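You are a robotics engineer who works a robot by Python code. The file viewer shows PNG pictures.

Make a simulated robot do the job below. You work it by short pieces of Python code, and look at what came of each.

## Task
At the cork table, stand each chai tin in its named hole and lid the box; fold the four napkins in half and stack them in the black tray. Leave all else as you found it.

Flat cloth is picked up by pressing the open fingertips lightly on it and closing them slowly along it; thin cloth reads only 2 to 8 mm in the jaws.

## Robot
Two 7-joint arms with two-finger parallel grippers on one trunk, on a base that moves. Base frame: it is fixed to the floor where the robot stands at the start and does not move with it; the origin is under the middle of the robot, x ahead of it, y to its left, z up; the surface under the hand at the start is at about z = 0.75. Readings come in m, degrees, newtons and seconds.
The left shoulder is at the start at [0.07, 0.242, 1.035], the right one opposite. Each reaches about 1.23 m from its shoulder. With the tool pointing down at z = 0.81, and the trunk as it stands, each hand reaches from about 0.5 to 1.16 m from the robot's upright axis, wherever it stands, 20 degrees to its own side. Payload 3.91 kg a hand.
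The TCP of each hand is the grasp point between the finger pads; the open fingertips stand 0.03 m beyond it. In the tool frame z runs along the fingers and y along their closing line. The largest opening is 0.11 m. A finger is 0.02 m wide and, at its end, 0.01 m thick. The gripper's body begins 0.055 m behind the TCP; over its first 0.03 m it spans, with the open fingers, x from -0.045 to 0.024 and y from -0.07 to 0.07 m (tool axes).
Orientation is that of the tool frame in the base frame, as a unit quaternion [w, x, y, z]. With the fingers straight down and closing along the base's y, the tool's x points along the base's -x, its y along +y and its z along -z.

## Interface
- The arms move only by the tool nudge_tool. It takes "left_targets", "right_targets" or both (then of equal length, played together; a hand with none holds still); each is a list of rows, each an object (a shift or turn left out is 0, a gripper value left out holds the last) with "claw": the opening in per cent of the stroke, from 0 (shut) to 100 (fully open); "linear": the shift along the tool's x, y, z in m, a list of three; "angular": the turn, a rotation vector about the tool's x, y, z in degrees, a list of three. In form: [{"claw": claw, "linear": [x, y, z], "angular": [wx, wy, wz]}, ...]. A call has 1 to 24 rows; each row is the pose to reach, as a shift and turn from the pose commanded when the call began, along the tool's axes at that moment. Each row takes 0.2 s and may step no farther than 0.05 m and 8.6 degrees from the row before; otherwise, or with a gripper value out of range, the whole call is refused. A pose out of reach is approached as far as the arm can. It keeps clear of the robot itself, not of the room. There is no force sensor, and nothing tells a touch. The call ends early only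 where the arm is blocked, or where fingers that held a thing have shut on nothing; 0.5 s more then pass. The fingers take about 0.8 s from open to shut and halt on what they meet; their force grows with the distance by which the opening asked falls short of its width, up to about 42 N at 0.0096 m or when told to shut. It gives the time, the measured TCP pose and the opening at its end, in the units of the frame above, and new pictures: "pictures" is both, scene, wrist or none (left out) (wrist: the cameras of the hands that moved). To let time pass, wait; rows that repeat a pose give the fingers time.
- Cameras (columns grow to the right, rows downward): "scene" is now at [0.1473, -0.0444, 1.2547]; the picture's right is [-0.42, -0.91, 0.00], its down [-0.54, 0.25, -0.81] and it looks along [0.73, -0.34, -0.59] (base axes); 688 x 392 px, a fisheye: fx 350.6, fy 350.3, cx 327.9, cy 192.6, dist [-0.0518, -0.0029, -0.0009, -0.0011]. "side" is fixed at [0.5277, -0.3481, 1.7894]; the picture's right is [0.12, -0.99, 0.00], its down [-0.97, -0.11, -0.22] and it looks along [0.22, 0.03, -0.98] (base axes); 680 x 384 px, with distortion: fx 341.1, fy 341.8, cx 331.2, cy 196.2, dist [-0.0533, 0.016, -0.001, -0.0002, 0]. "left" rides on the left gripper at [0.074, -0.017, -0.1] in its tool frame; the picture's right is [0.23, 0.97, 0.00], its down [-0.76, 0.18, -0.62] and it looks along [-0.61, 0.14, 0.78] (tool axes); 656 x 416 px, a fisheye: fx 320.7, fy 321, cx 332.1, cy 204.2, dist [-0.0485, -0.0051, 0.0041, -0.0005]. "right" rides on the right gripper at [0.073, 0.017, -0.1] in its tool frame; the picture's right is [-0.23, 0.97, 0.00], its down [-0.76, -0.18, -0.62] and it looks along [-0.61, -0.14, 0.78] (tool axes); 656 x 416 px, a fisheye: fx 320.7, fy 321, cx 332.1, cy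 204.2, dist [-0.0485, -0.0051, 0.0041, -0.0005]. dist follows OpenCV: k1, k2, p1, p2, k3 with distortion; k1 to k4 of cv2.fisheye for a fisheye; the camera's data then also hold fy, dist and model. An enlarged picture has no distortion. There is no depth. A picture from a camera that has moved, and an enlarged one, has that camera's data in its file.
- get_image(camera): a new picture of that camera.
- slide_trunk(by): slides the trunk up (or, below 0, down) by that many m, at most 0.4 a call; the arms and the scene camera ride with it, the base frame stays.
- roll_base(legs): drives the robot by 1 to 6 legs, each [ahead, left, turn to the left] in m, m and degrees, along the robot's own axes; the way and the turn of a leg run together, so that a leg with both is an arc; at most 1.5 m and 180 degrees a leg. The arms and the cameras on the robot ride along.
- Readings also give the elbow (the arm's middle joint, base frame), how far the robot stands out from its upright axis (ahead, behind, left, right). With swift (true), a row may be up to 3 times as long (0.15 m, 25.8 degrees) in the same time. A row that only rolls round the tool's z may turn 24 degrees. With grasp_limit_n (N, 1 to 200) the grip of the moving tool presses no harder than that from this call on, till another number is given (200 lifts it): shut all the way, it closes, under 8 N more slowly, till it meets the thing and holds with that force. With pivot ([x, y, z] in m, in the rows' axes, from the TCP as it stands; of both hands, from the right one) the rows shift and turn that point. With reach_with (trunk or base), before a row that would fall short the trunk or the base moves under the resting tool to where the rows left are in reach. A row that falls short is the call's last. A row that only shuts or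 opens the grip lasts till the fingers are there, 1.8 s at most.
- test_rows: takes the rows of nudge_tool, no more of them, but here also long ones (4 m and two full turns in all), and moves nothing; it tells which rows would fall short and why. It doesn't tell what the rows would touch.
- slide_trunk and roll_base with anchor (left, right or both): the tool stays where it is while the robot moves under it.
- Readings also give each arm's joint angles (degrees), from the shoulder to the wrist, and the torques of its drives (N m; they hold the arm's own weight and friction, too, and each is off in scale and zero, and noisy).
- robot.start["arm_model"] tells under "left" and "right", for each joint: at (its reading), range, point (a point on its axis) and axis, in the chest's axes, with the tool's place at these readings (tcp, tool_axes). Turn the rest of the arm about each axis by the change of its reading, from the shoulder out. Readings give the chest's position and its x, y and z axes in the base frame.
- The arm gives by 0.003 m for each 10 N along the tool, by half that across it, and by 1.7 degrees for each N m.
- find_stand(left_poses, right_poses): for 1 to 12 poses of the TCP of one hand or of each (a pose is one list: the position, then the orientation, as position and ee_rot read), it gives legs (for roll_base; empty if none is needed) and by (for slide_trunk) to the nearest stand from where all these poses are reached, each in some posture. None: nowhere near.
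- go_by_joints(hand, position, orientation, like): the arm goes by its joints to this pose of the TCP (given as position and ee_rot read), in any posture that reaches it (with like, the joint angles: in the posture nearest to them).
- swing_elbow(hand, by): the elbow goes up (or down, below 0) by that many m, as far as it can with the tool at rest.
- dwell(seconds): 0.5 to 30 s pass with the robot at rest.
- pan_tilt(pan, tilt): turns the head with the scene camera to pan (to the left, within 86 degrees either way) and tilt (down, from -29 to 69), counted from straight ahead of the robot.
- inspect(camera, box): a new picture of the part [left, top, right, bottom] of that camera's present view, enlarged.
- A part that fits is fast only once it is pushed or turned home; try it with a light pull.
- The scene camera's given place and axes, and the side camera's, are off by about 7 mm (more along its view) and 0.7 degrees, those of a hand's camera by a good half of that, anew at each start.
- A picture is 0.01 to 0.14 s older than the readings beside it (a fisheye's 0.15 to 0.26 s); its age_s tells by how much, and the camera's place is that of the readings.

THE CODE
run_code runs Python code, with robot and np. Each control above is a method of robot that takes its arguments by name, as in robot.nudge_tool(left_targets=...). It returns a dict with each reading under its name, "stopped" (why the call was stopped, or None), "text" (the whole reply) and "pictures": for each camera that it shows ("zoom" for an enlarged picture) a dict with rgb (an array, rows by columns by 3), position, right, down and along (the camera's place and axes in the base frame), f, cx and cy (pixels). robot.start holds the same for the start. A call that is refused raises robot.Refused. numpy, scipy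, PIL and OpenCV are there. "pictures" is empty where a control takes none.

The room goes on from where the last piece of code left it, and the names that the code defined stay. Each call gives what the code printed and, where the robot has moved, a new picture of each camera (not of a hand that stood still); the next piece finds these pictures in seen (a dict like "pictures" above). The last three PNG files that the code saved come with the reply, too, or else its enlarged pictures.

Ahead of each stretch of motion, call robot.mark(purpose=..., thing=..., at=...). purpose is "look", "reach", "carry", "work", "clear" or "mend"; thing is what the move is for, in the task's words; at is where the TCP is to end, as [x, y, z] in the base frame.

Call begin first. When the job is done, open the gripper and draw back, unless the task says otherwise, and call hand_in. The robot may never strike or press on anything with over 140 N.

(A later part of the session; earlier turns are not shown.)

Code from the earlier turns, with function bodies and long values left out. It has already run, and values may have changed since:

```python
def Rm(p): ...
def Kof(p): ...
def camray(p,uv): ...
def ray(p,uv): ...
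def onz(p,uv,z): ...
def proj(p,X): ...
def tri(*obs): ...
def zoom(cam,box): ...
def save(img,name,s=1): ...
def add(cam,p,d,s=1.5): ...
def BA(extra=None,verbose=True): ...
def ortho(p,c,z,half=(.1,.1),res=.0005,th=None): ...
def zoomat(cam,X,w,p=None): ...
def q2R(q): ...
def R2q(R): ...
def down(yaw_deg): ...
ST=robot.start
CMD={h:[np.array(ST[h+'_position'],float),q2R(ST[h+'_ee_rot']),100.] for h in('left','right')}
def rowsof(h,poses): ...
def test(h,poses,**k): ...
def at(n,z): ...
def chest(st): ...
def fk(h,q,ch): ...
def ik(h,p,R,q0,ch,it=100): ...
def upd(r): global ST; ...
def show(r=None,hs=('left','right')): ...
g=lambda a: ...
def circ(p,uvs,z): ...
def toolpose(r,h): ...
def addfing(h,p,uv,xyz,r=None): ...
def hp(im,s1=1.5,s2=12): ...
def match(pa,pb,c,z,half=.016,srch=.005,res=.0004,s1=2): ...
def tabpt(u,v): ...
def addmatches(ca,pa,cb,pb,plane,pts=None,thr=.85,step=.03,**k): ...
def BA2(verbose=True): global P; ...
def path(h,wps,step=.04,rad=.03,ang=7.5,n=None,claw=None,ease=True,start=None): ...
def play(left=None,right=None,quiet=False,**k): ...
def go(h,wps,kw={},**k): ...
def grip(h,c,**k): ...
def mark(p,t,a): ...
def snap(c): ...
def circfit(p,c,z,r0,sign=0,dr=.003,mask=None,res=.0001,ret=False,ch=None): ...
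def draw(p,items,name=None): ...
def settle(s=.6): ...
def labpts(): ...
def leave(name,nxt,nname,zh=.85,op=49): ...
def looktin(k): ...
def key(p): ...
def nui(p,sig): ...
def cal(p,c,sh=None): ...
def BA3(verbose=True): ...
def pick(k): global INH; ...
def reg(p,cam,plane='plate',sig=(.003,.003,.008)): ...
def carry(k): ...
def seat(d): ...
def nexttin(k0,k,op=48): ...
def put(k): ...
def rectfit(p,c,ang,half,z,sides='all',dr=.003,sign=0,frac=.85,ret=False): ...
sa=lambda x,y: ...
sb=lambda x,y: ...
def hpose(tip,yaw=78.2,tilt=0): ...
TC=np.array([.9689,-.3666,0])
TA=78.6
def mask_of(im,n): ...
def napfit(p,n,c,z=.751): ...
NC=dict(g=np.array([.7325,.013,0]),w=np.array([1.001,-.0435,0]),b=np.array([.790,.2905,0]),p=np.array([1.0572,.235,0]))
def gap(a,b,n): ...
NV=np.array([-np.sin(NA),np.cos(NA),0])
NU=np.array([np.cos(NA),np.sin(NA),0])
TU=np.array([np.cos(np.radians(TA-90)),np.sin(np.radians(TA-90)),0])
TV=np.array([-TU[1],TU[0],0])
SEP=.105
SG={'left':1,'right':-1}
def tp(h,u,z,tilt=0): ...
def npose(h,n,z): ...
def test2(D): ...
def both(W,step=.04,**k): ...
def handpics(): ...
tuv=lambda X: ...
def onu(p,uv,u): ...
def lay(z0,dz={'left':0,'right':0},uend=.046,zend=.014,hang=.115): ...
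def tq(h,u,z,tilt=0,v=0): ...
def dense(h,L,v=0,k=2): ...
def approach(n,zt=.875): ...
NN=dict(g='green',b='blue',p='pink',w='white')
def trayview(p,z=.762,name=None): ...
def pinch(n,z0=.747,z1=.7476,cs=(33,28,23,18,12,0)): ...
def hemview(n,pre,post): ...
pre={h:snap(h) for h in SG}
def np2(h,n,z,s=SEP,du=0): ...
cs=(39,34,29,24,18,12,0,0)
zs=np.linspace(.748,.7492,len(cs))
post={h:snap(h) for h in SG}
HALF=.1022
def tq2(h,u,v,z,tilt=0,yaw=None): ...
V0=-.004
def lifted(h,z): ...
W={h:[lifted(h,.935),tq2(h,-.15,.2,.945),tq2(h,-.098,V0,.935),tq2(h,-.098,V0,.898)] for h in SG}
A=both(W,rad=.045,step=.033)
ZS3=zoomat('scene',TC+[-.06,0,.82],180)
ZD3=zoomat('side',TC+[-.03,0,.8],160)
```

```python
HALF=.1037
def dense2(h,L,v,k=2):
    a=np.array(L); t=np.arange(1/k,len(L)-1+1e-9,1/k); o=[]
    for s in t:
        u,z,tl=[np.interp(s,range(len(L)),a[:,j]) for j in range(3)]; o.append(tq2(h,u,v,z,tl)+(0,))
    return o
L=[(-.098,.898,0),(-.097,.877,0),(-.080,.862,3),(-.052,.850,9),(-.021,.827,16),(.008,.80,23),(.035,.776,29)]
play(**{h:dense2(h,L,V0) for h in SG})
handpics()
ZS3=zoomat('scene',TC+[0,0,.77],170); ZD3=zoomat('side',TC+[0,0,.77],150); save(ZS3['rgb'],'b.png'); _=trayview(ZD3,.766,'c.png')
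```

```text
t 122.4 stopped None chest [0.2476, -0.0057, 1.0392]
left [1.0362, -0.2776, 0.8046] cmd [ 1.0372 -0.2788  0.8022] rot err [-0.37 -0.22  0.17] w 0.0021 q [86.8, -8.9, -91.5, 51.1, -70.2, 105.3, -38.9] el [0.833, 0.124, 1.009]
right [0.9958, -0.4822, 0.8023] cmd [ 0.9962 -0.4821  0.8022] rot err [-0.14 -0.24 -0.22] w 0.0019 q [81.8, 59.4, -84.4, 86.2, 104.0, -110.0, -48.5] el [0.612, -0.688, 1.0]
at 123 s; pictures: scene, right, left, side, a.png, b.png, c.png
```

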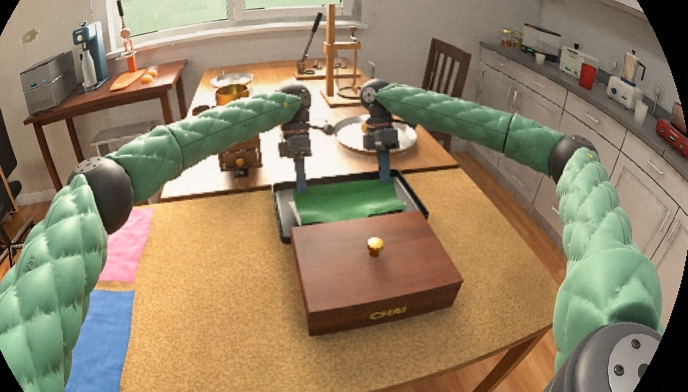

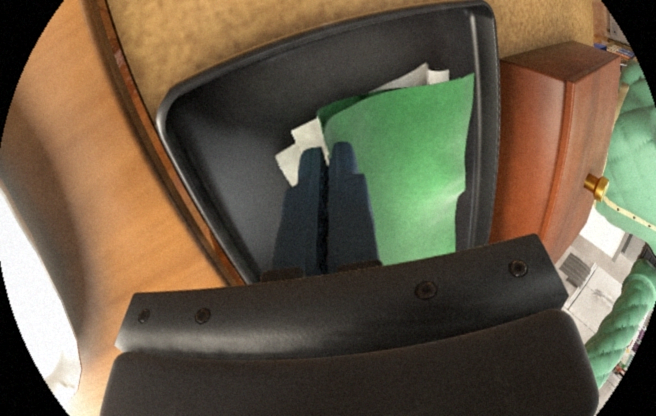

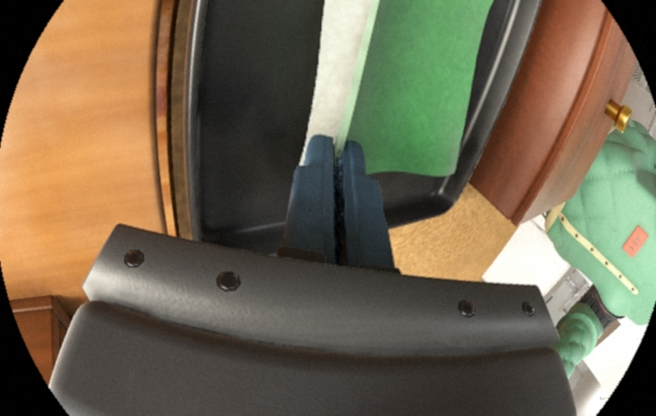

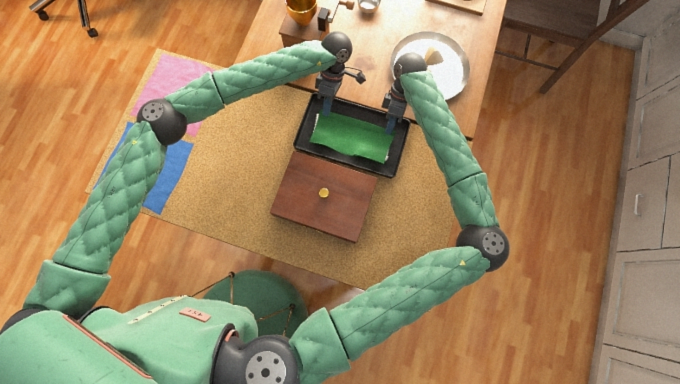

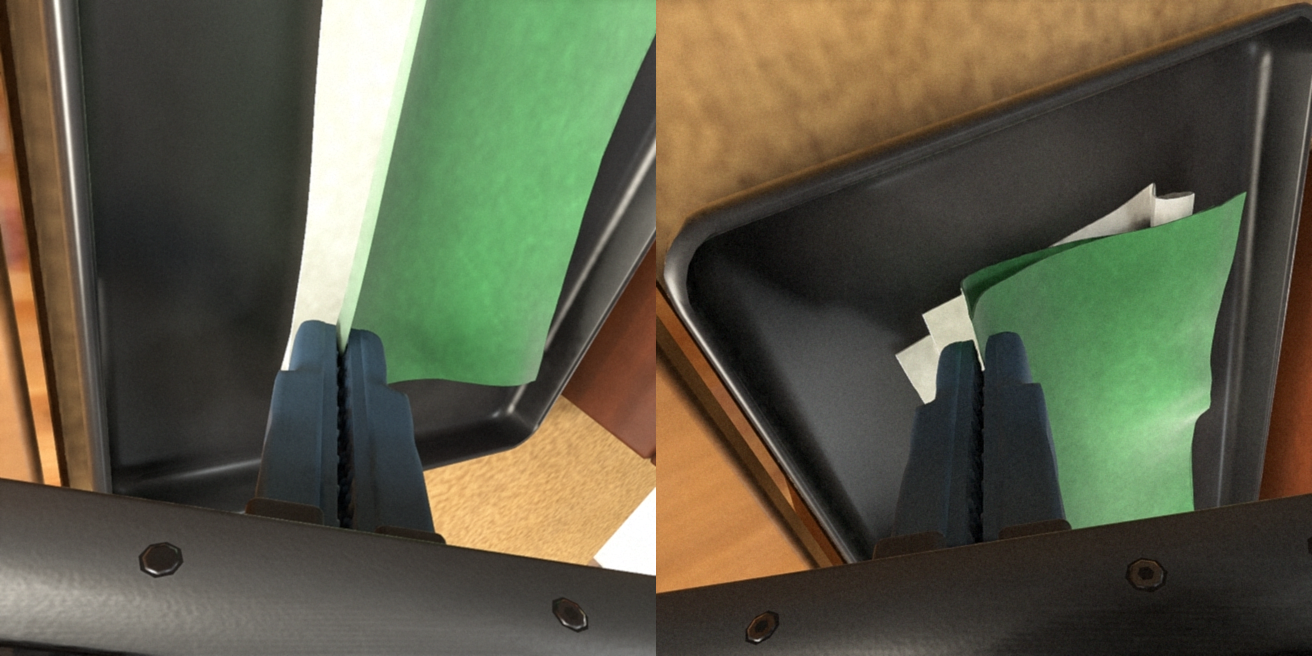

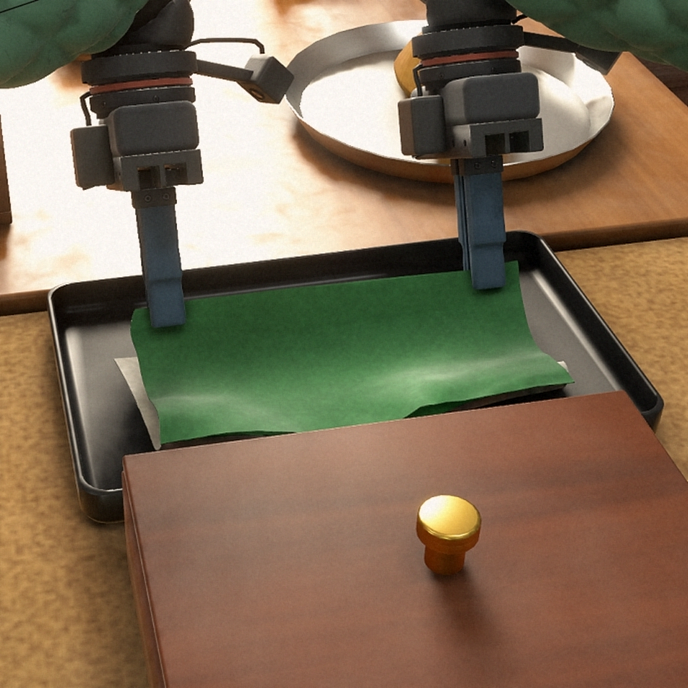

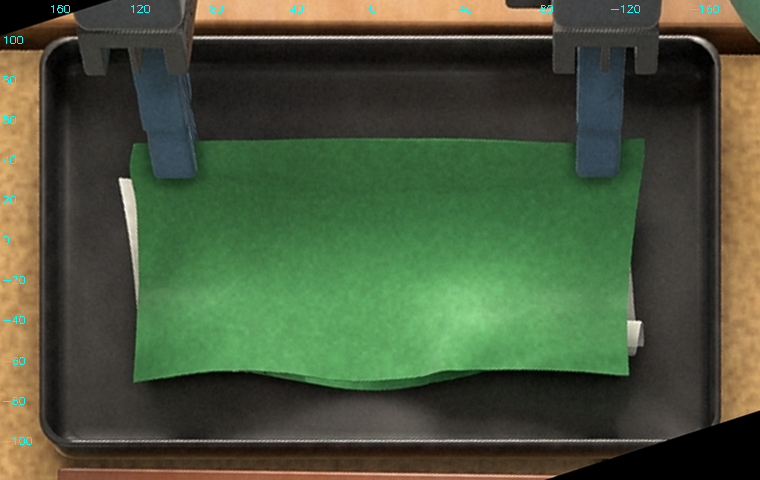

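```python
save(zoom('right',[370,30,490,130])['rgb'],'a.png')
save(np.hstack([zoom('scene',[285,185,345,235])['rgb'],zoom('scene',[355,180,415,230])['rgb']]),'b.png')
save(zoom('side',[300,110,414,174])['rgb'],'c.png',1.5)
```

```text
at 123 s; pictures: a.png, b.png, c.png
```

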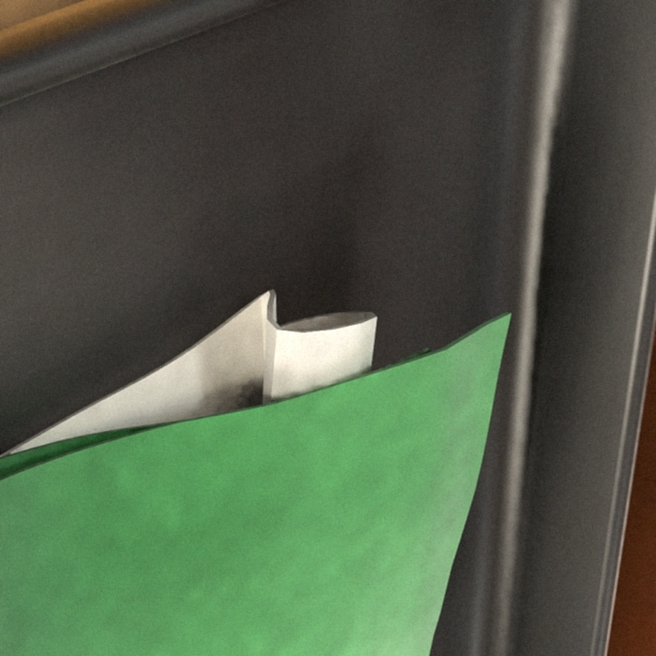

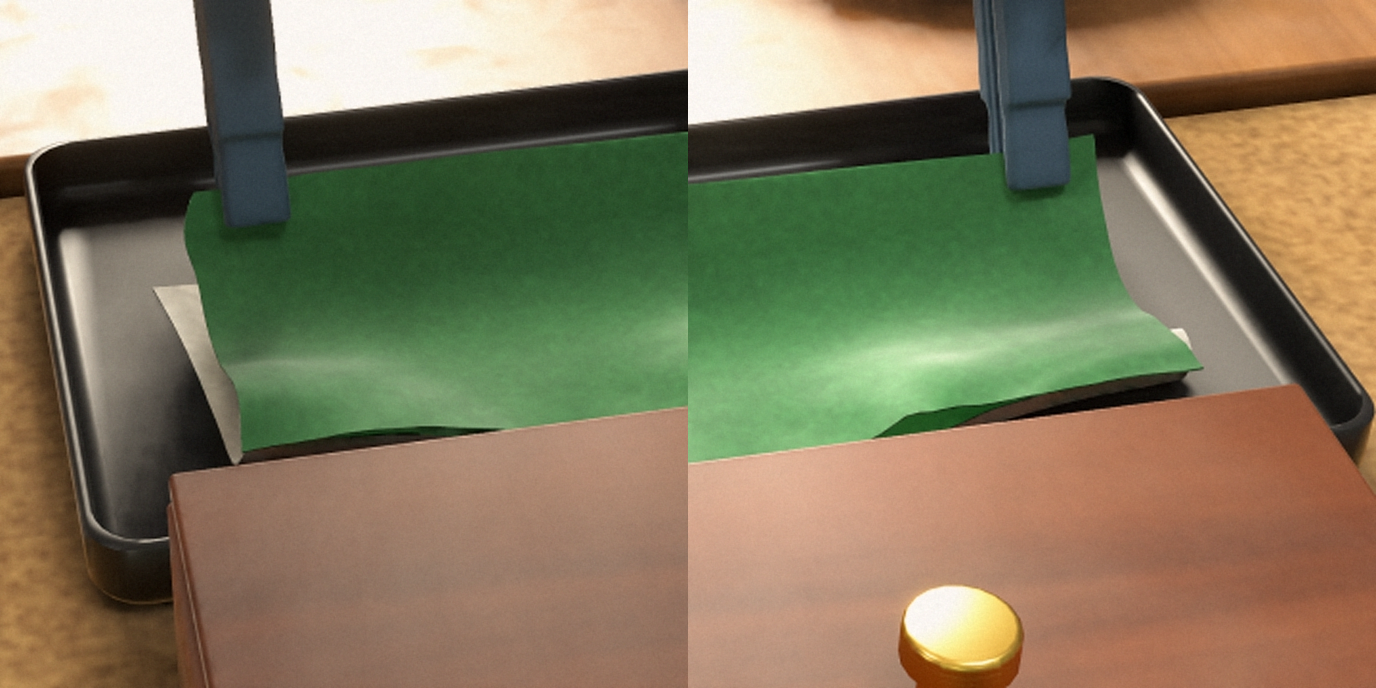

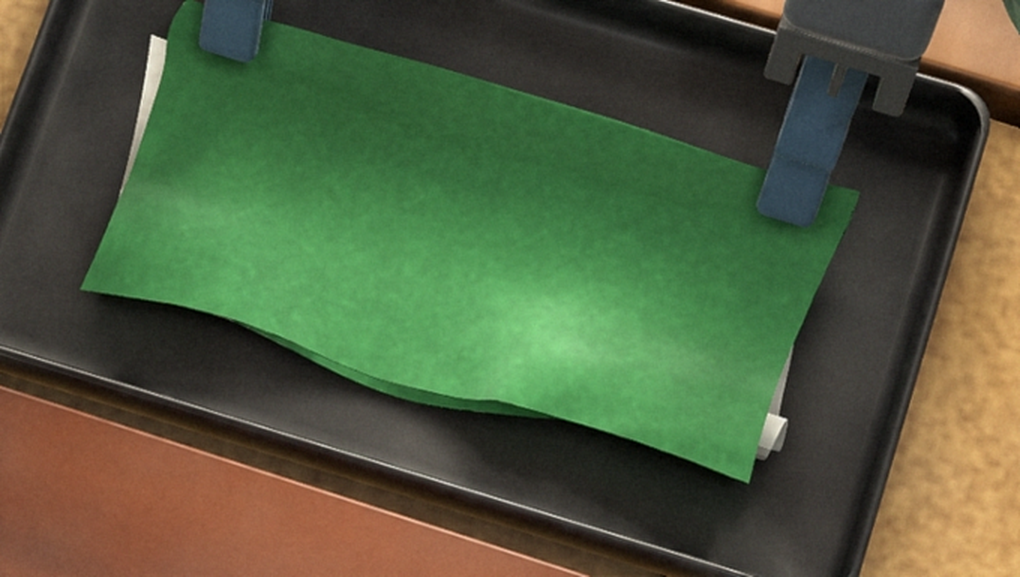

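```python
za=cal(zoom('right',[370,30,490,130]),'right'); zb=cal(zoom('scene',[355,180,415,230]),'scene'); zc=cal(zoom('side',[300,110,414,174]),'side'); ze=cal(zoom('scene',[285,185,345,235]),'scene')
for n,ob in(('green R',((za,(511,313)),(zb,(515,369)),(zc,(500,322)))),('white peak',((za,(270,292)),(zb,(495,329)),(zc,(524,281)))),('white loop',((za,(375,318)),(zc,(512,304)))),('green L',((ze,(244,451)),(zc,(54,193)))),('white hem L',((ze,(153,287)),(zc,(100,23))))):
    X,e=tri(*ob); print(n,tuv(X),e)
save(zoom('side',[370,145,404,169])['rgb'],'c.png'); save(zoom('left',[370,100,490,220])['rgb'],'a.png'); save(zoom('scene',[385,190,415,220])['rgb'],'b.png')
```

```text
green R [-0.0719 -0.123   0.7769] [0.0016, 0.0011, 0.0016]
white peak [-0.0416 -0.1316  0.7666] [0.0011, 0.0004, 0.0008]
white loop [-0.0565 -0.1267  0.7697] [0.0015, 0.0015]
green L [-0.0739  0.1214  0.7746] [0.0002, 0.0002]
white hem L [0.0367 0.1336 0.7533] [0.0002, 0.0002]
at 123 s; pictures: c.png, a.png, b.png
```

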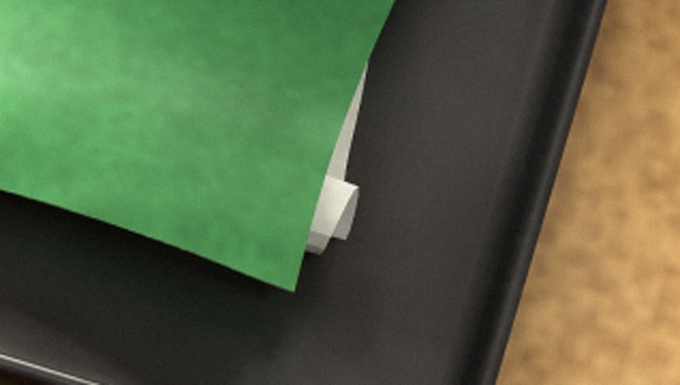

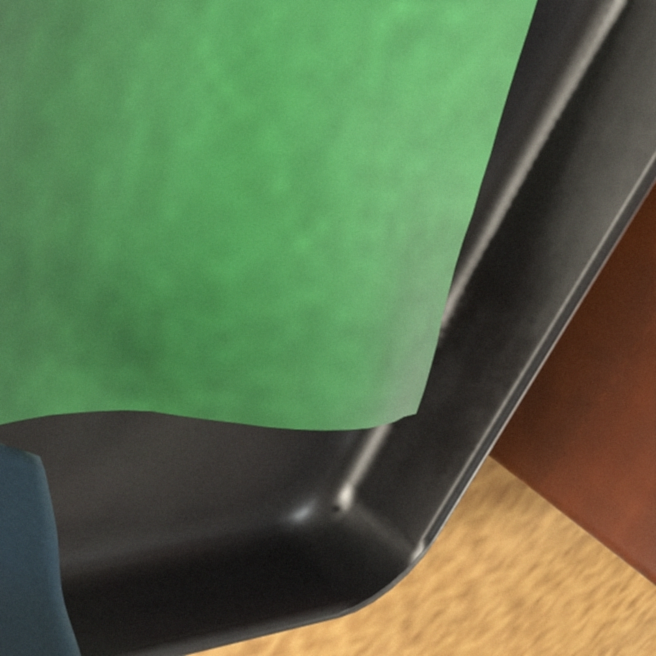

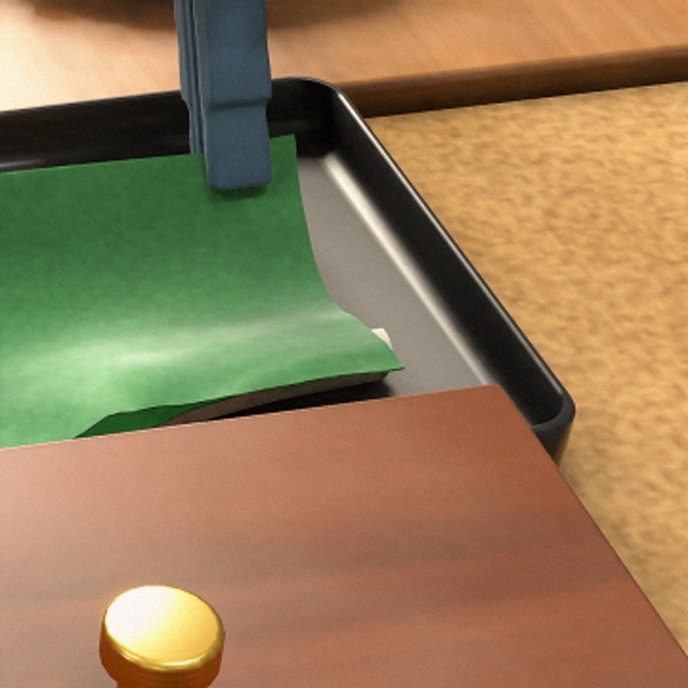

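```python
mark('clear','green napkin',tq2('right',.05,V0,.86,10)[0])
play(**{h:[tq2(h,.032,V0,.772,29)+(0,),tq2(h,.032,V0,.772,29)+(20,)] for h in SG},quiet=True)
A=both({h:[tq2(h,.05,V0,.802,27)+(28,),tq2(h,.04,V0,.865,8)+(36,)] for h in SG},step=.03,ang=7)
play(**A)
handpics()
ZS3=zoomat('scene',TC+[0,0,.77],170); ZD3=zoomat('side',TC+[0,0,.77],150); save(ZS3['rgb'],'b.png'); _=trayview(ZD3,.766,'c.png')
```

```text
t 125.0 stopped None chest [0.2467, -0.0053, 1.0395]
left [1.0305, -0.2768, 0.8963] cmd [ 1.0319 -0.2776  0.8947] rot err [ 0.09 -0.18 -0.16] w 0.038 q [95.4, -2.8, -91.8, 67.7, -78.0, 93.9, -31.0] el [0.841, 0.181, 1.09]
right [0.9914, -0.481, 0.8945] cmd [ 0.9909 -0.4809  0.8947] rot err [-0.13  0.09 -0.23] w 0.0384 q [87.9, 65.1, -81.6, 97.7, 95.1, -102.1, -44.9] el [0.568, -0.716, 1.036]
at 125 s; pictures: scene, right, left, side, a.png, b.png, c.png
```

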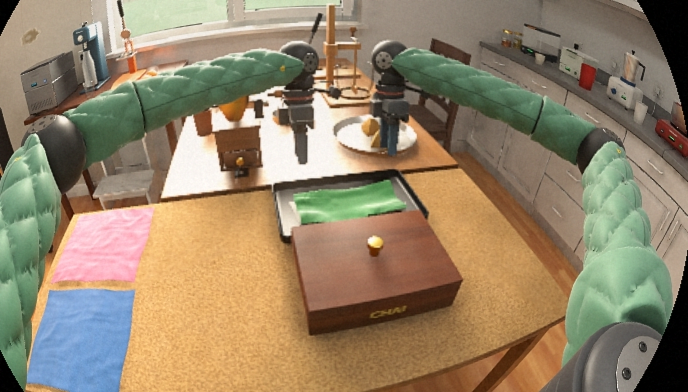

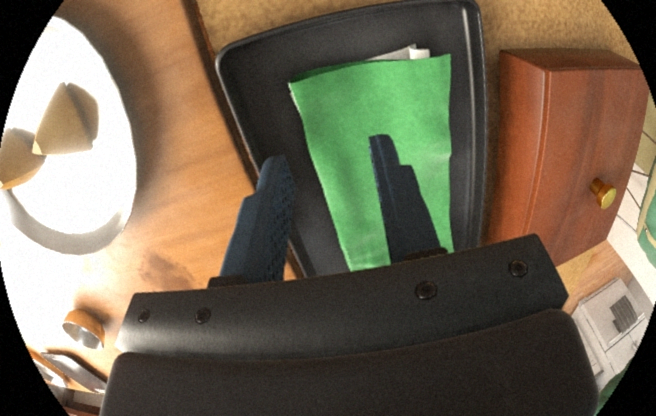

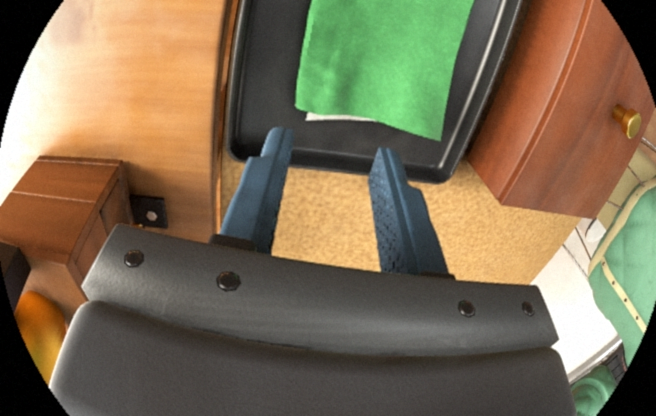

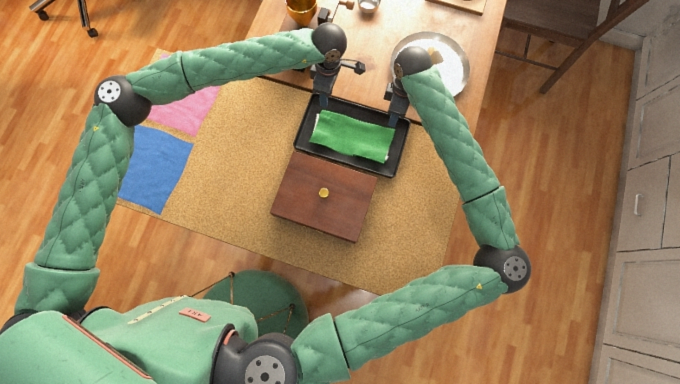

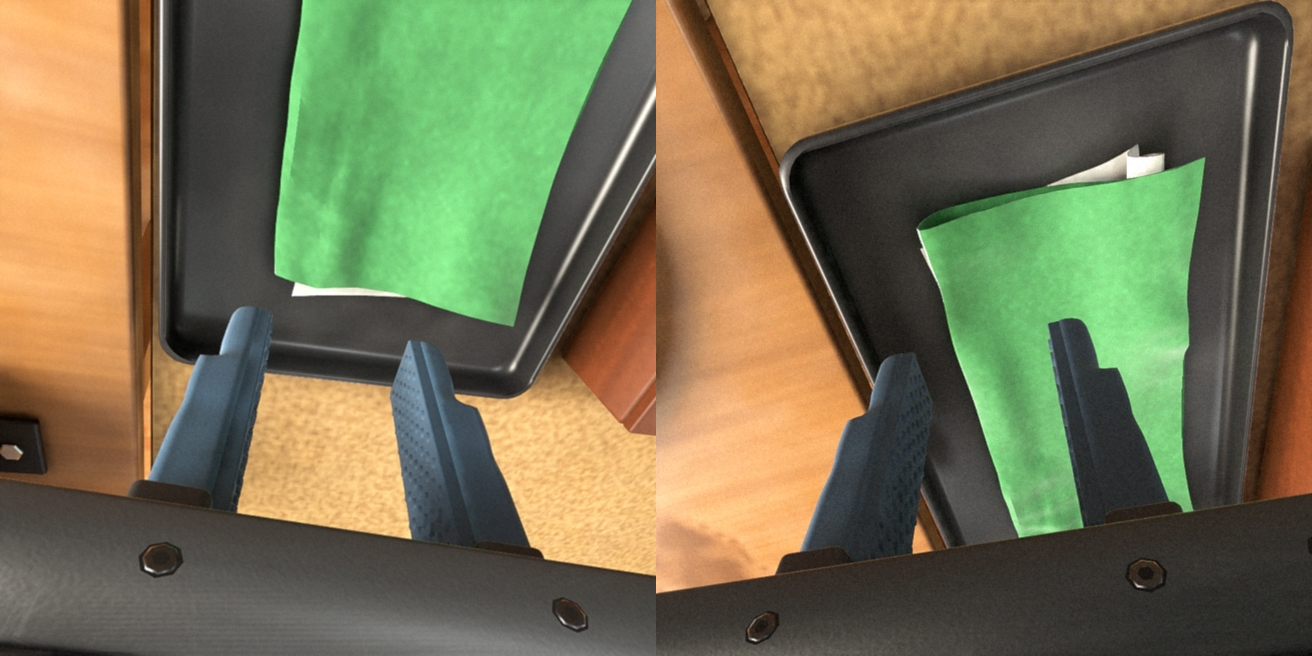

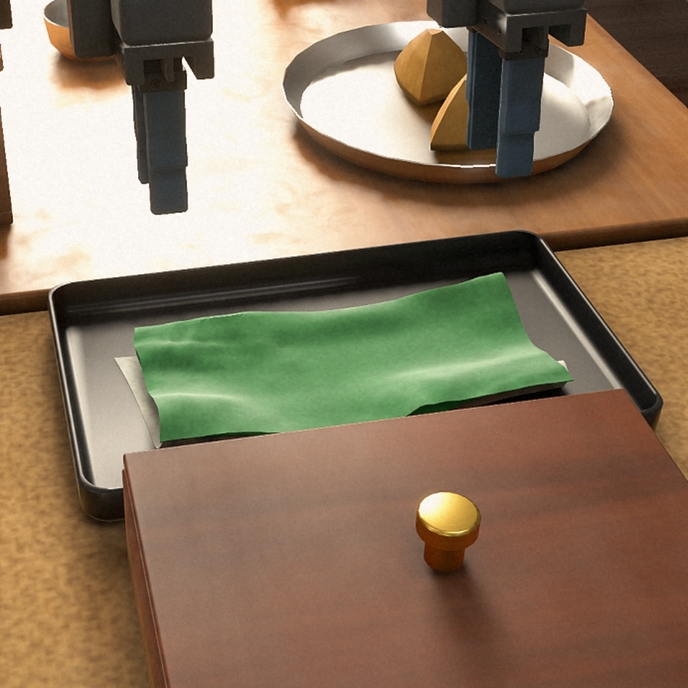

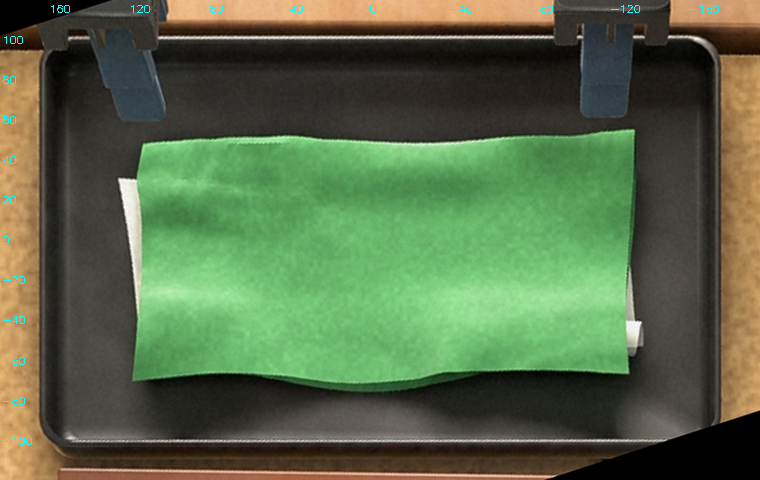

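```python
OP=45; SEP=.103
def approach(n,zt=.865):
    A=both({h:[npose(h,n,zt)+(OP,),npose(h,n,.768)+(OP,)] for h in SG},rad=.06,step=.045,ang=7.5)
    for h in A: A[h]+=[npose(h,n,z)+(OP,) for z in(.757,.751,.7475)]
    mark('reach',NN[n]+' napkin',npose('right',n,.751)[0])
    play(**A)
approach('p')
pre={h:snap(h) for h in SG}
pinch('p',.7475,.7487,cs=(40,35,30,24,18,12,0))
post={h:snap(h) for h in SG}
hemview('p',pre,post); handpics(); save(zoomat('scene',NC['p']+[0,0,.76],130)['rgb'],'b.png')
```

```text
t 129.8 stopped None chest [0.2455, 0.0031, 1.0398]
left [1.0789, 0.3386, 0.7812] cmd [1.08   0.3354 0.7775] rot err [ 0.16 -0.02  0.21] w 0.0479 q [89.7, 50.7, -95.9, 92.6, -91.0, 83.6, -60.7] el [0.675, 0.639, 1.035]
right [1.0338, 0.1363, 0.7805] cmd [1.0344 0.1346 0.7775] rot err [-0.16  0.02 -0.11] w 0.0498 q [83.5, 13.4, -87.7, 85.7, 83.1, -90.1, -4.8] el [0.838, -0.33, 0.981]
t 133.2 stopped None chest [0.2457, 0.0032, 1.0397]
left [1.079, 0.3386, 0.7813] cmd [1.08   0.3354 0.7787] rot err [-0.18 -0.14 -0.11] w 0.0017 q [89.6, 50.8, -95.8, 92.8, -91.1, 83.4, -61.0] el [0.674, 0.64, 1.034]
right [1.0334, 0.1366, 0.7805] cmd [1.0344 0.1346 0.7787] rot err [-0.38  0.29 -0.11] w 0.0021 q [83.4, 13.3, -87.7, 85.6, 83.3, -90.4, -4.8] el [0.838, -0.329, 0.981]
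at 133 s; pictures: scene, right, left, side, c.png, a.png, b.png
```

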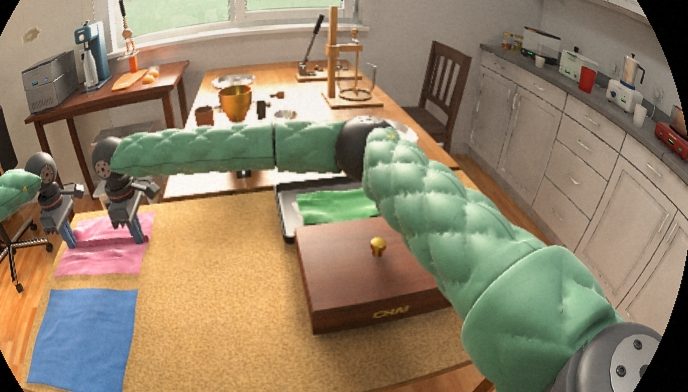

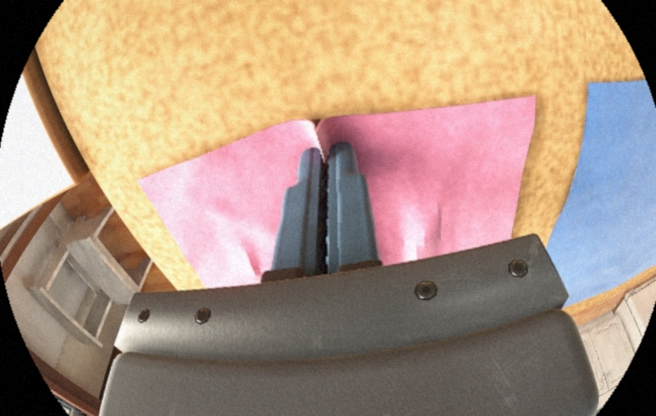

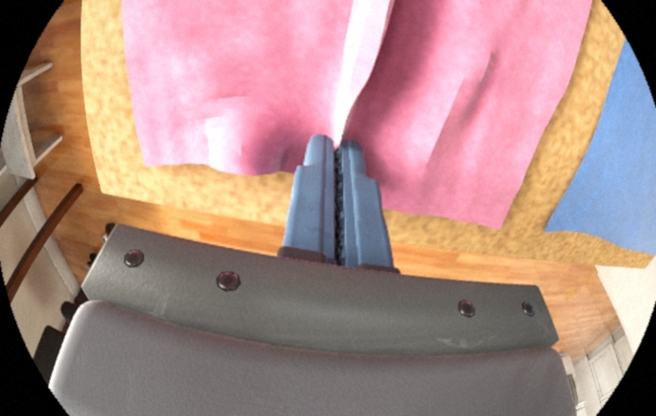

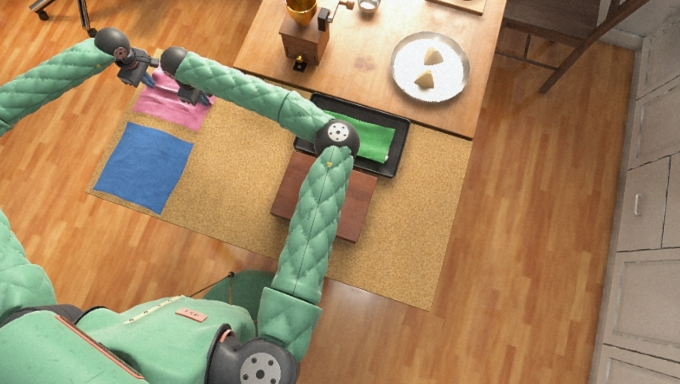

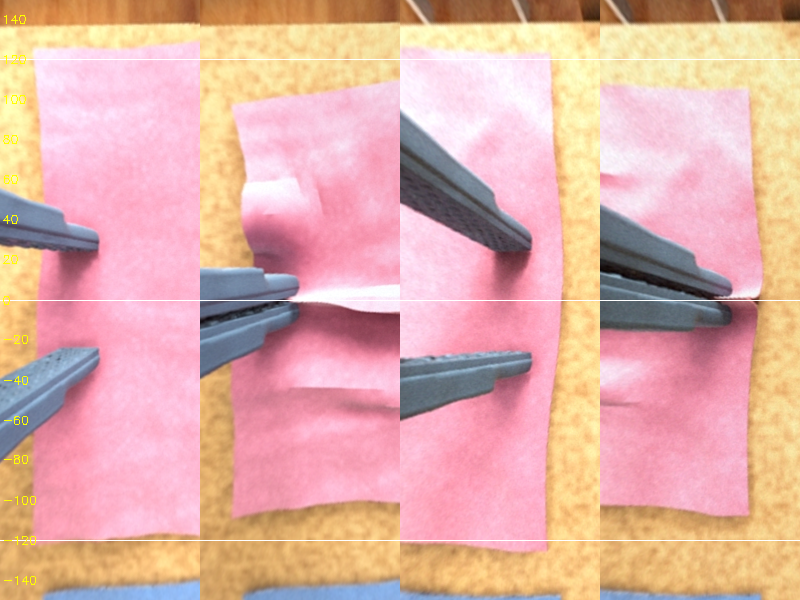

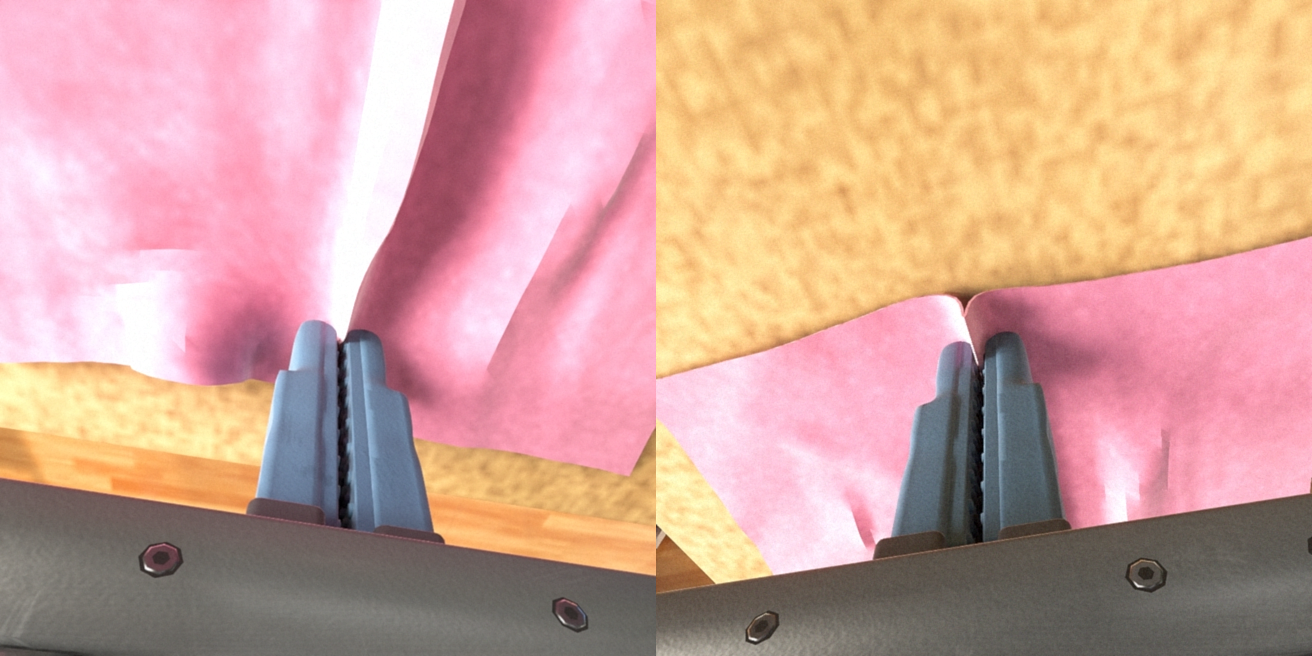

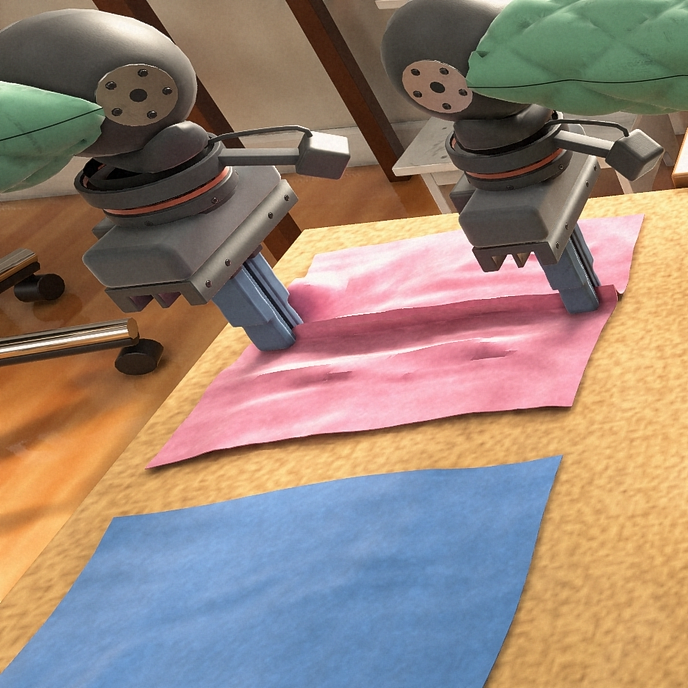

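```python
_,bk=ortho(cal(ZD3,'side'),TC,.766,(.12,.19),.0005,th=np.radians(TA-90)); a,b=cal(ZS3,'scene'),cal(ZD3,'side')
for u,v in(((503,272),(634,130)),((134,327),(143,144)),((572,381),(628,374)),((161,442),(133,381))):
    X,e=tri((a,u),(b,proj(b,bk(*v)))); print(tuv(X),e)
HALF=np.linalg.norm(np.array(ST['left_position'])-ST['right_position'])/2; print(HALF); HALF=.1035
V0=-.005
W={h:[lifted(h,.905),tq2(h,.055,V0,.915),tq2(h,.055,V0,.9)] for h in SG}
A=both(W,rad=.05,step=.036)
mark('carry','pink napkin',tq2('right',-.059,V0,.787,-20)[0])
play(**A)
handpics()
ZS5=zoomat('scene',TC+[.05,0,.82],170); ZD5=zoomat('side',TC+[.04,0,.8],150); save(ZS5['rgb'],'b.png'); save(ZD5['rgb'],'c.png')
```

```text
[ 0.0515 -0.1269  0.7731] [0.0002, 0.0002]
[0.0475 0.1186 0.7677] [0.0006, 0.0006]
[-0.07   -0.1231  0.7753] [0.0006, 0.0006]
[-0.0741  0.1217  0.7764] [0.0003, 0.0003]
0.10354226190305096
t 139.0 stopped None chest [0.2463, -0.0051, 1.0375]
left [1.0406, -0.2795, 0.9323] cmd [ 1.0423 -0.2809  0.93  ] rot err [-0.02 -0.16 -0.05] w 0.0017 q [98.0, -1.9, -90.9, 70.2, -82.7, 91.1, -29.4] el [0.839, 0.189, 1.113]
right [1.0012, -0.4832, 0.9302] cmd [ 1.0014 -0.4838  0.93  ] rot err [-0.09 -0.07  0.12] w 0.0019 q [90.3, 66.0, -80.4, 99.6, 91.1, -99.4, -44.9] el [0.56, -0.721, 1.046]
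at 139 s; pictures: scene, right, left, side, a.png, b.png, c.png
```

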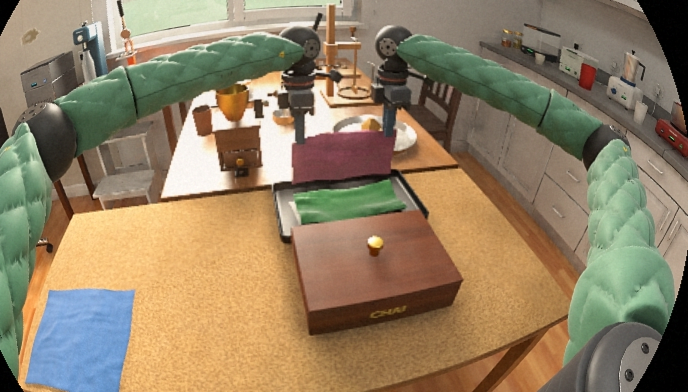

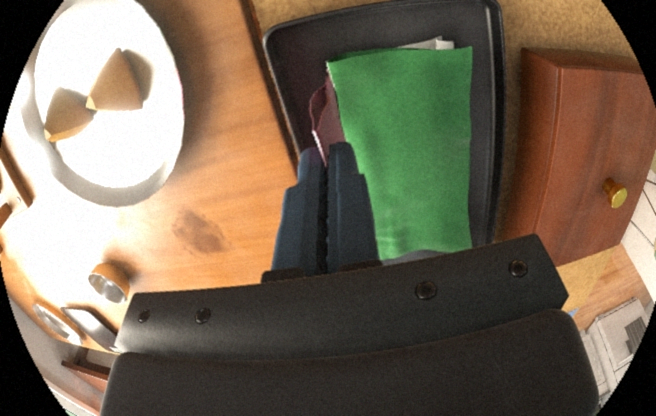

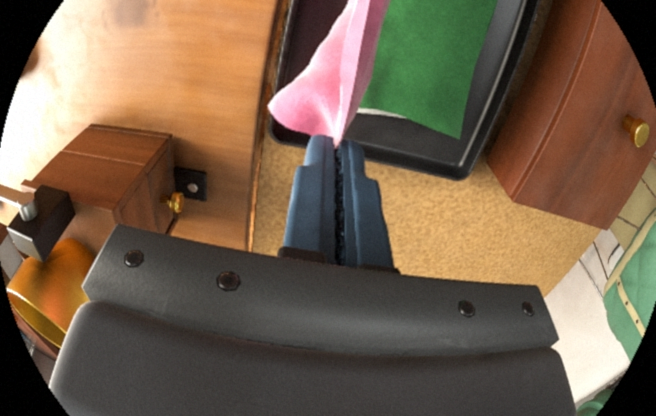

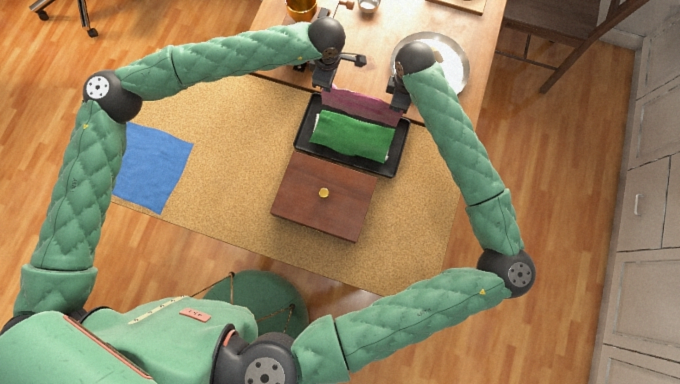

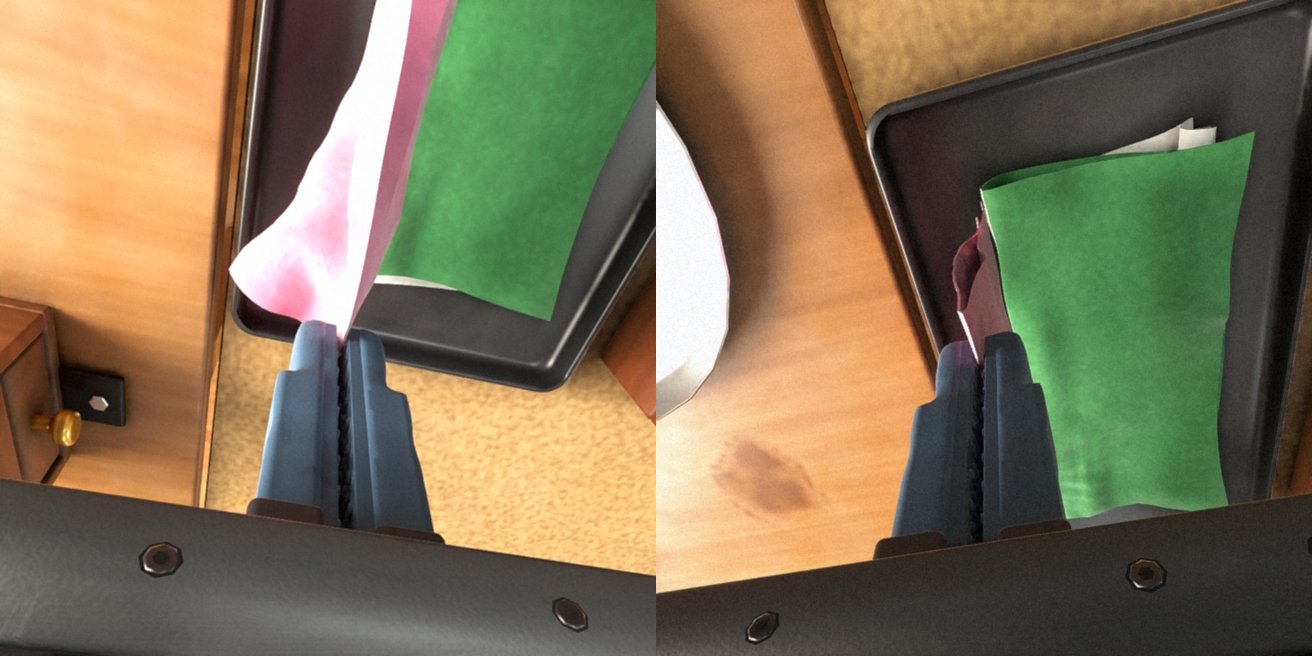

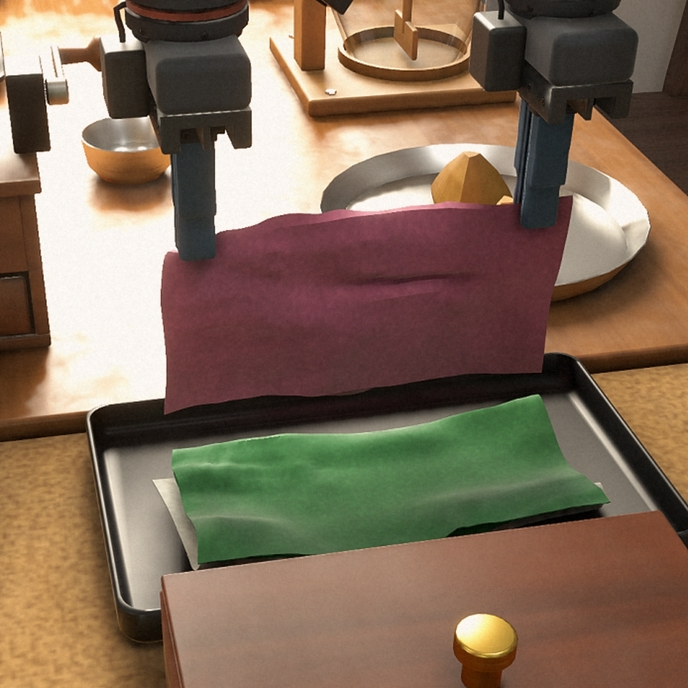

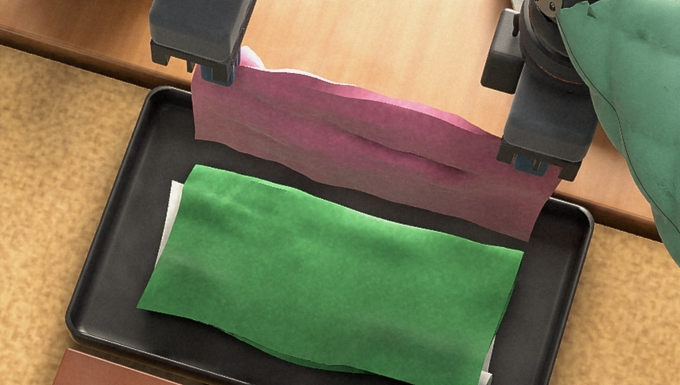

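```python
LR=[(.055,.9,0),(.052,.883,0),(.034,.873,-2),(.009,.854,-6),(-.016,.830,-11),(-.039,.807,-16),(-.058,.788,-20)]
LL=[(.055,.9,0),(.052,.884,0),(.033,.874,-2),(.007,.855,-6),(-.019,.831,-11),(-.043,.808,-16),(-.063,.788,-20)]
play(left=dense2('left',LL,V0),right=dense2('right',LR,V0))
handpics()
ZS3=zoomat('scene',TC+[0,0,.77],170); ZD3=zoomat('side',TC+[0,0,.77],150); save(ZS3['rgb'],'b.png'); _=trayview(ZD3,.776,'c.png')
```

```text
t 142.7 stopped None chest [0.2443, -0.0049, 1.0406]
left [0.9149, -0.2545, 0.8182] cmd [ 0.9166 -0.2555  0.8162] rot err [-0.01  0.1  -0.3 ] w 0.0017 q [96.2, 5.2, -100.3, 100.7, -106.4, 77.1, -2.9] el [0.844, 0.257, 1.093]
right [0.8794, -0.4596, 0.8168] cmd [ 0.8806 -0.4594  0.8162] rot err [-0.14  0.02 -0.09] w 0.0019 q [78.9, 80.7, -82.8, 125.9, 68.6, -77.4, -31.0] el [0.43, -0.769, 1.022]
at 143 s; pictures: scene, right, left, side, a.png, b.png, c.png
```

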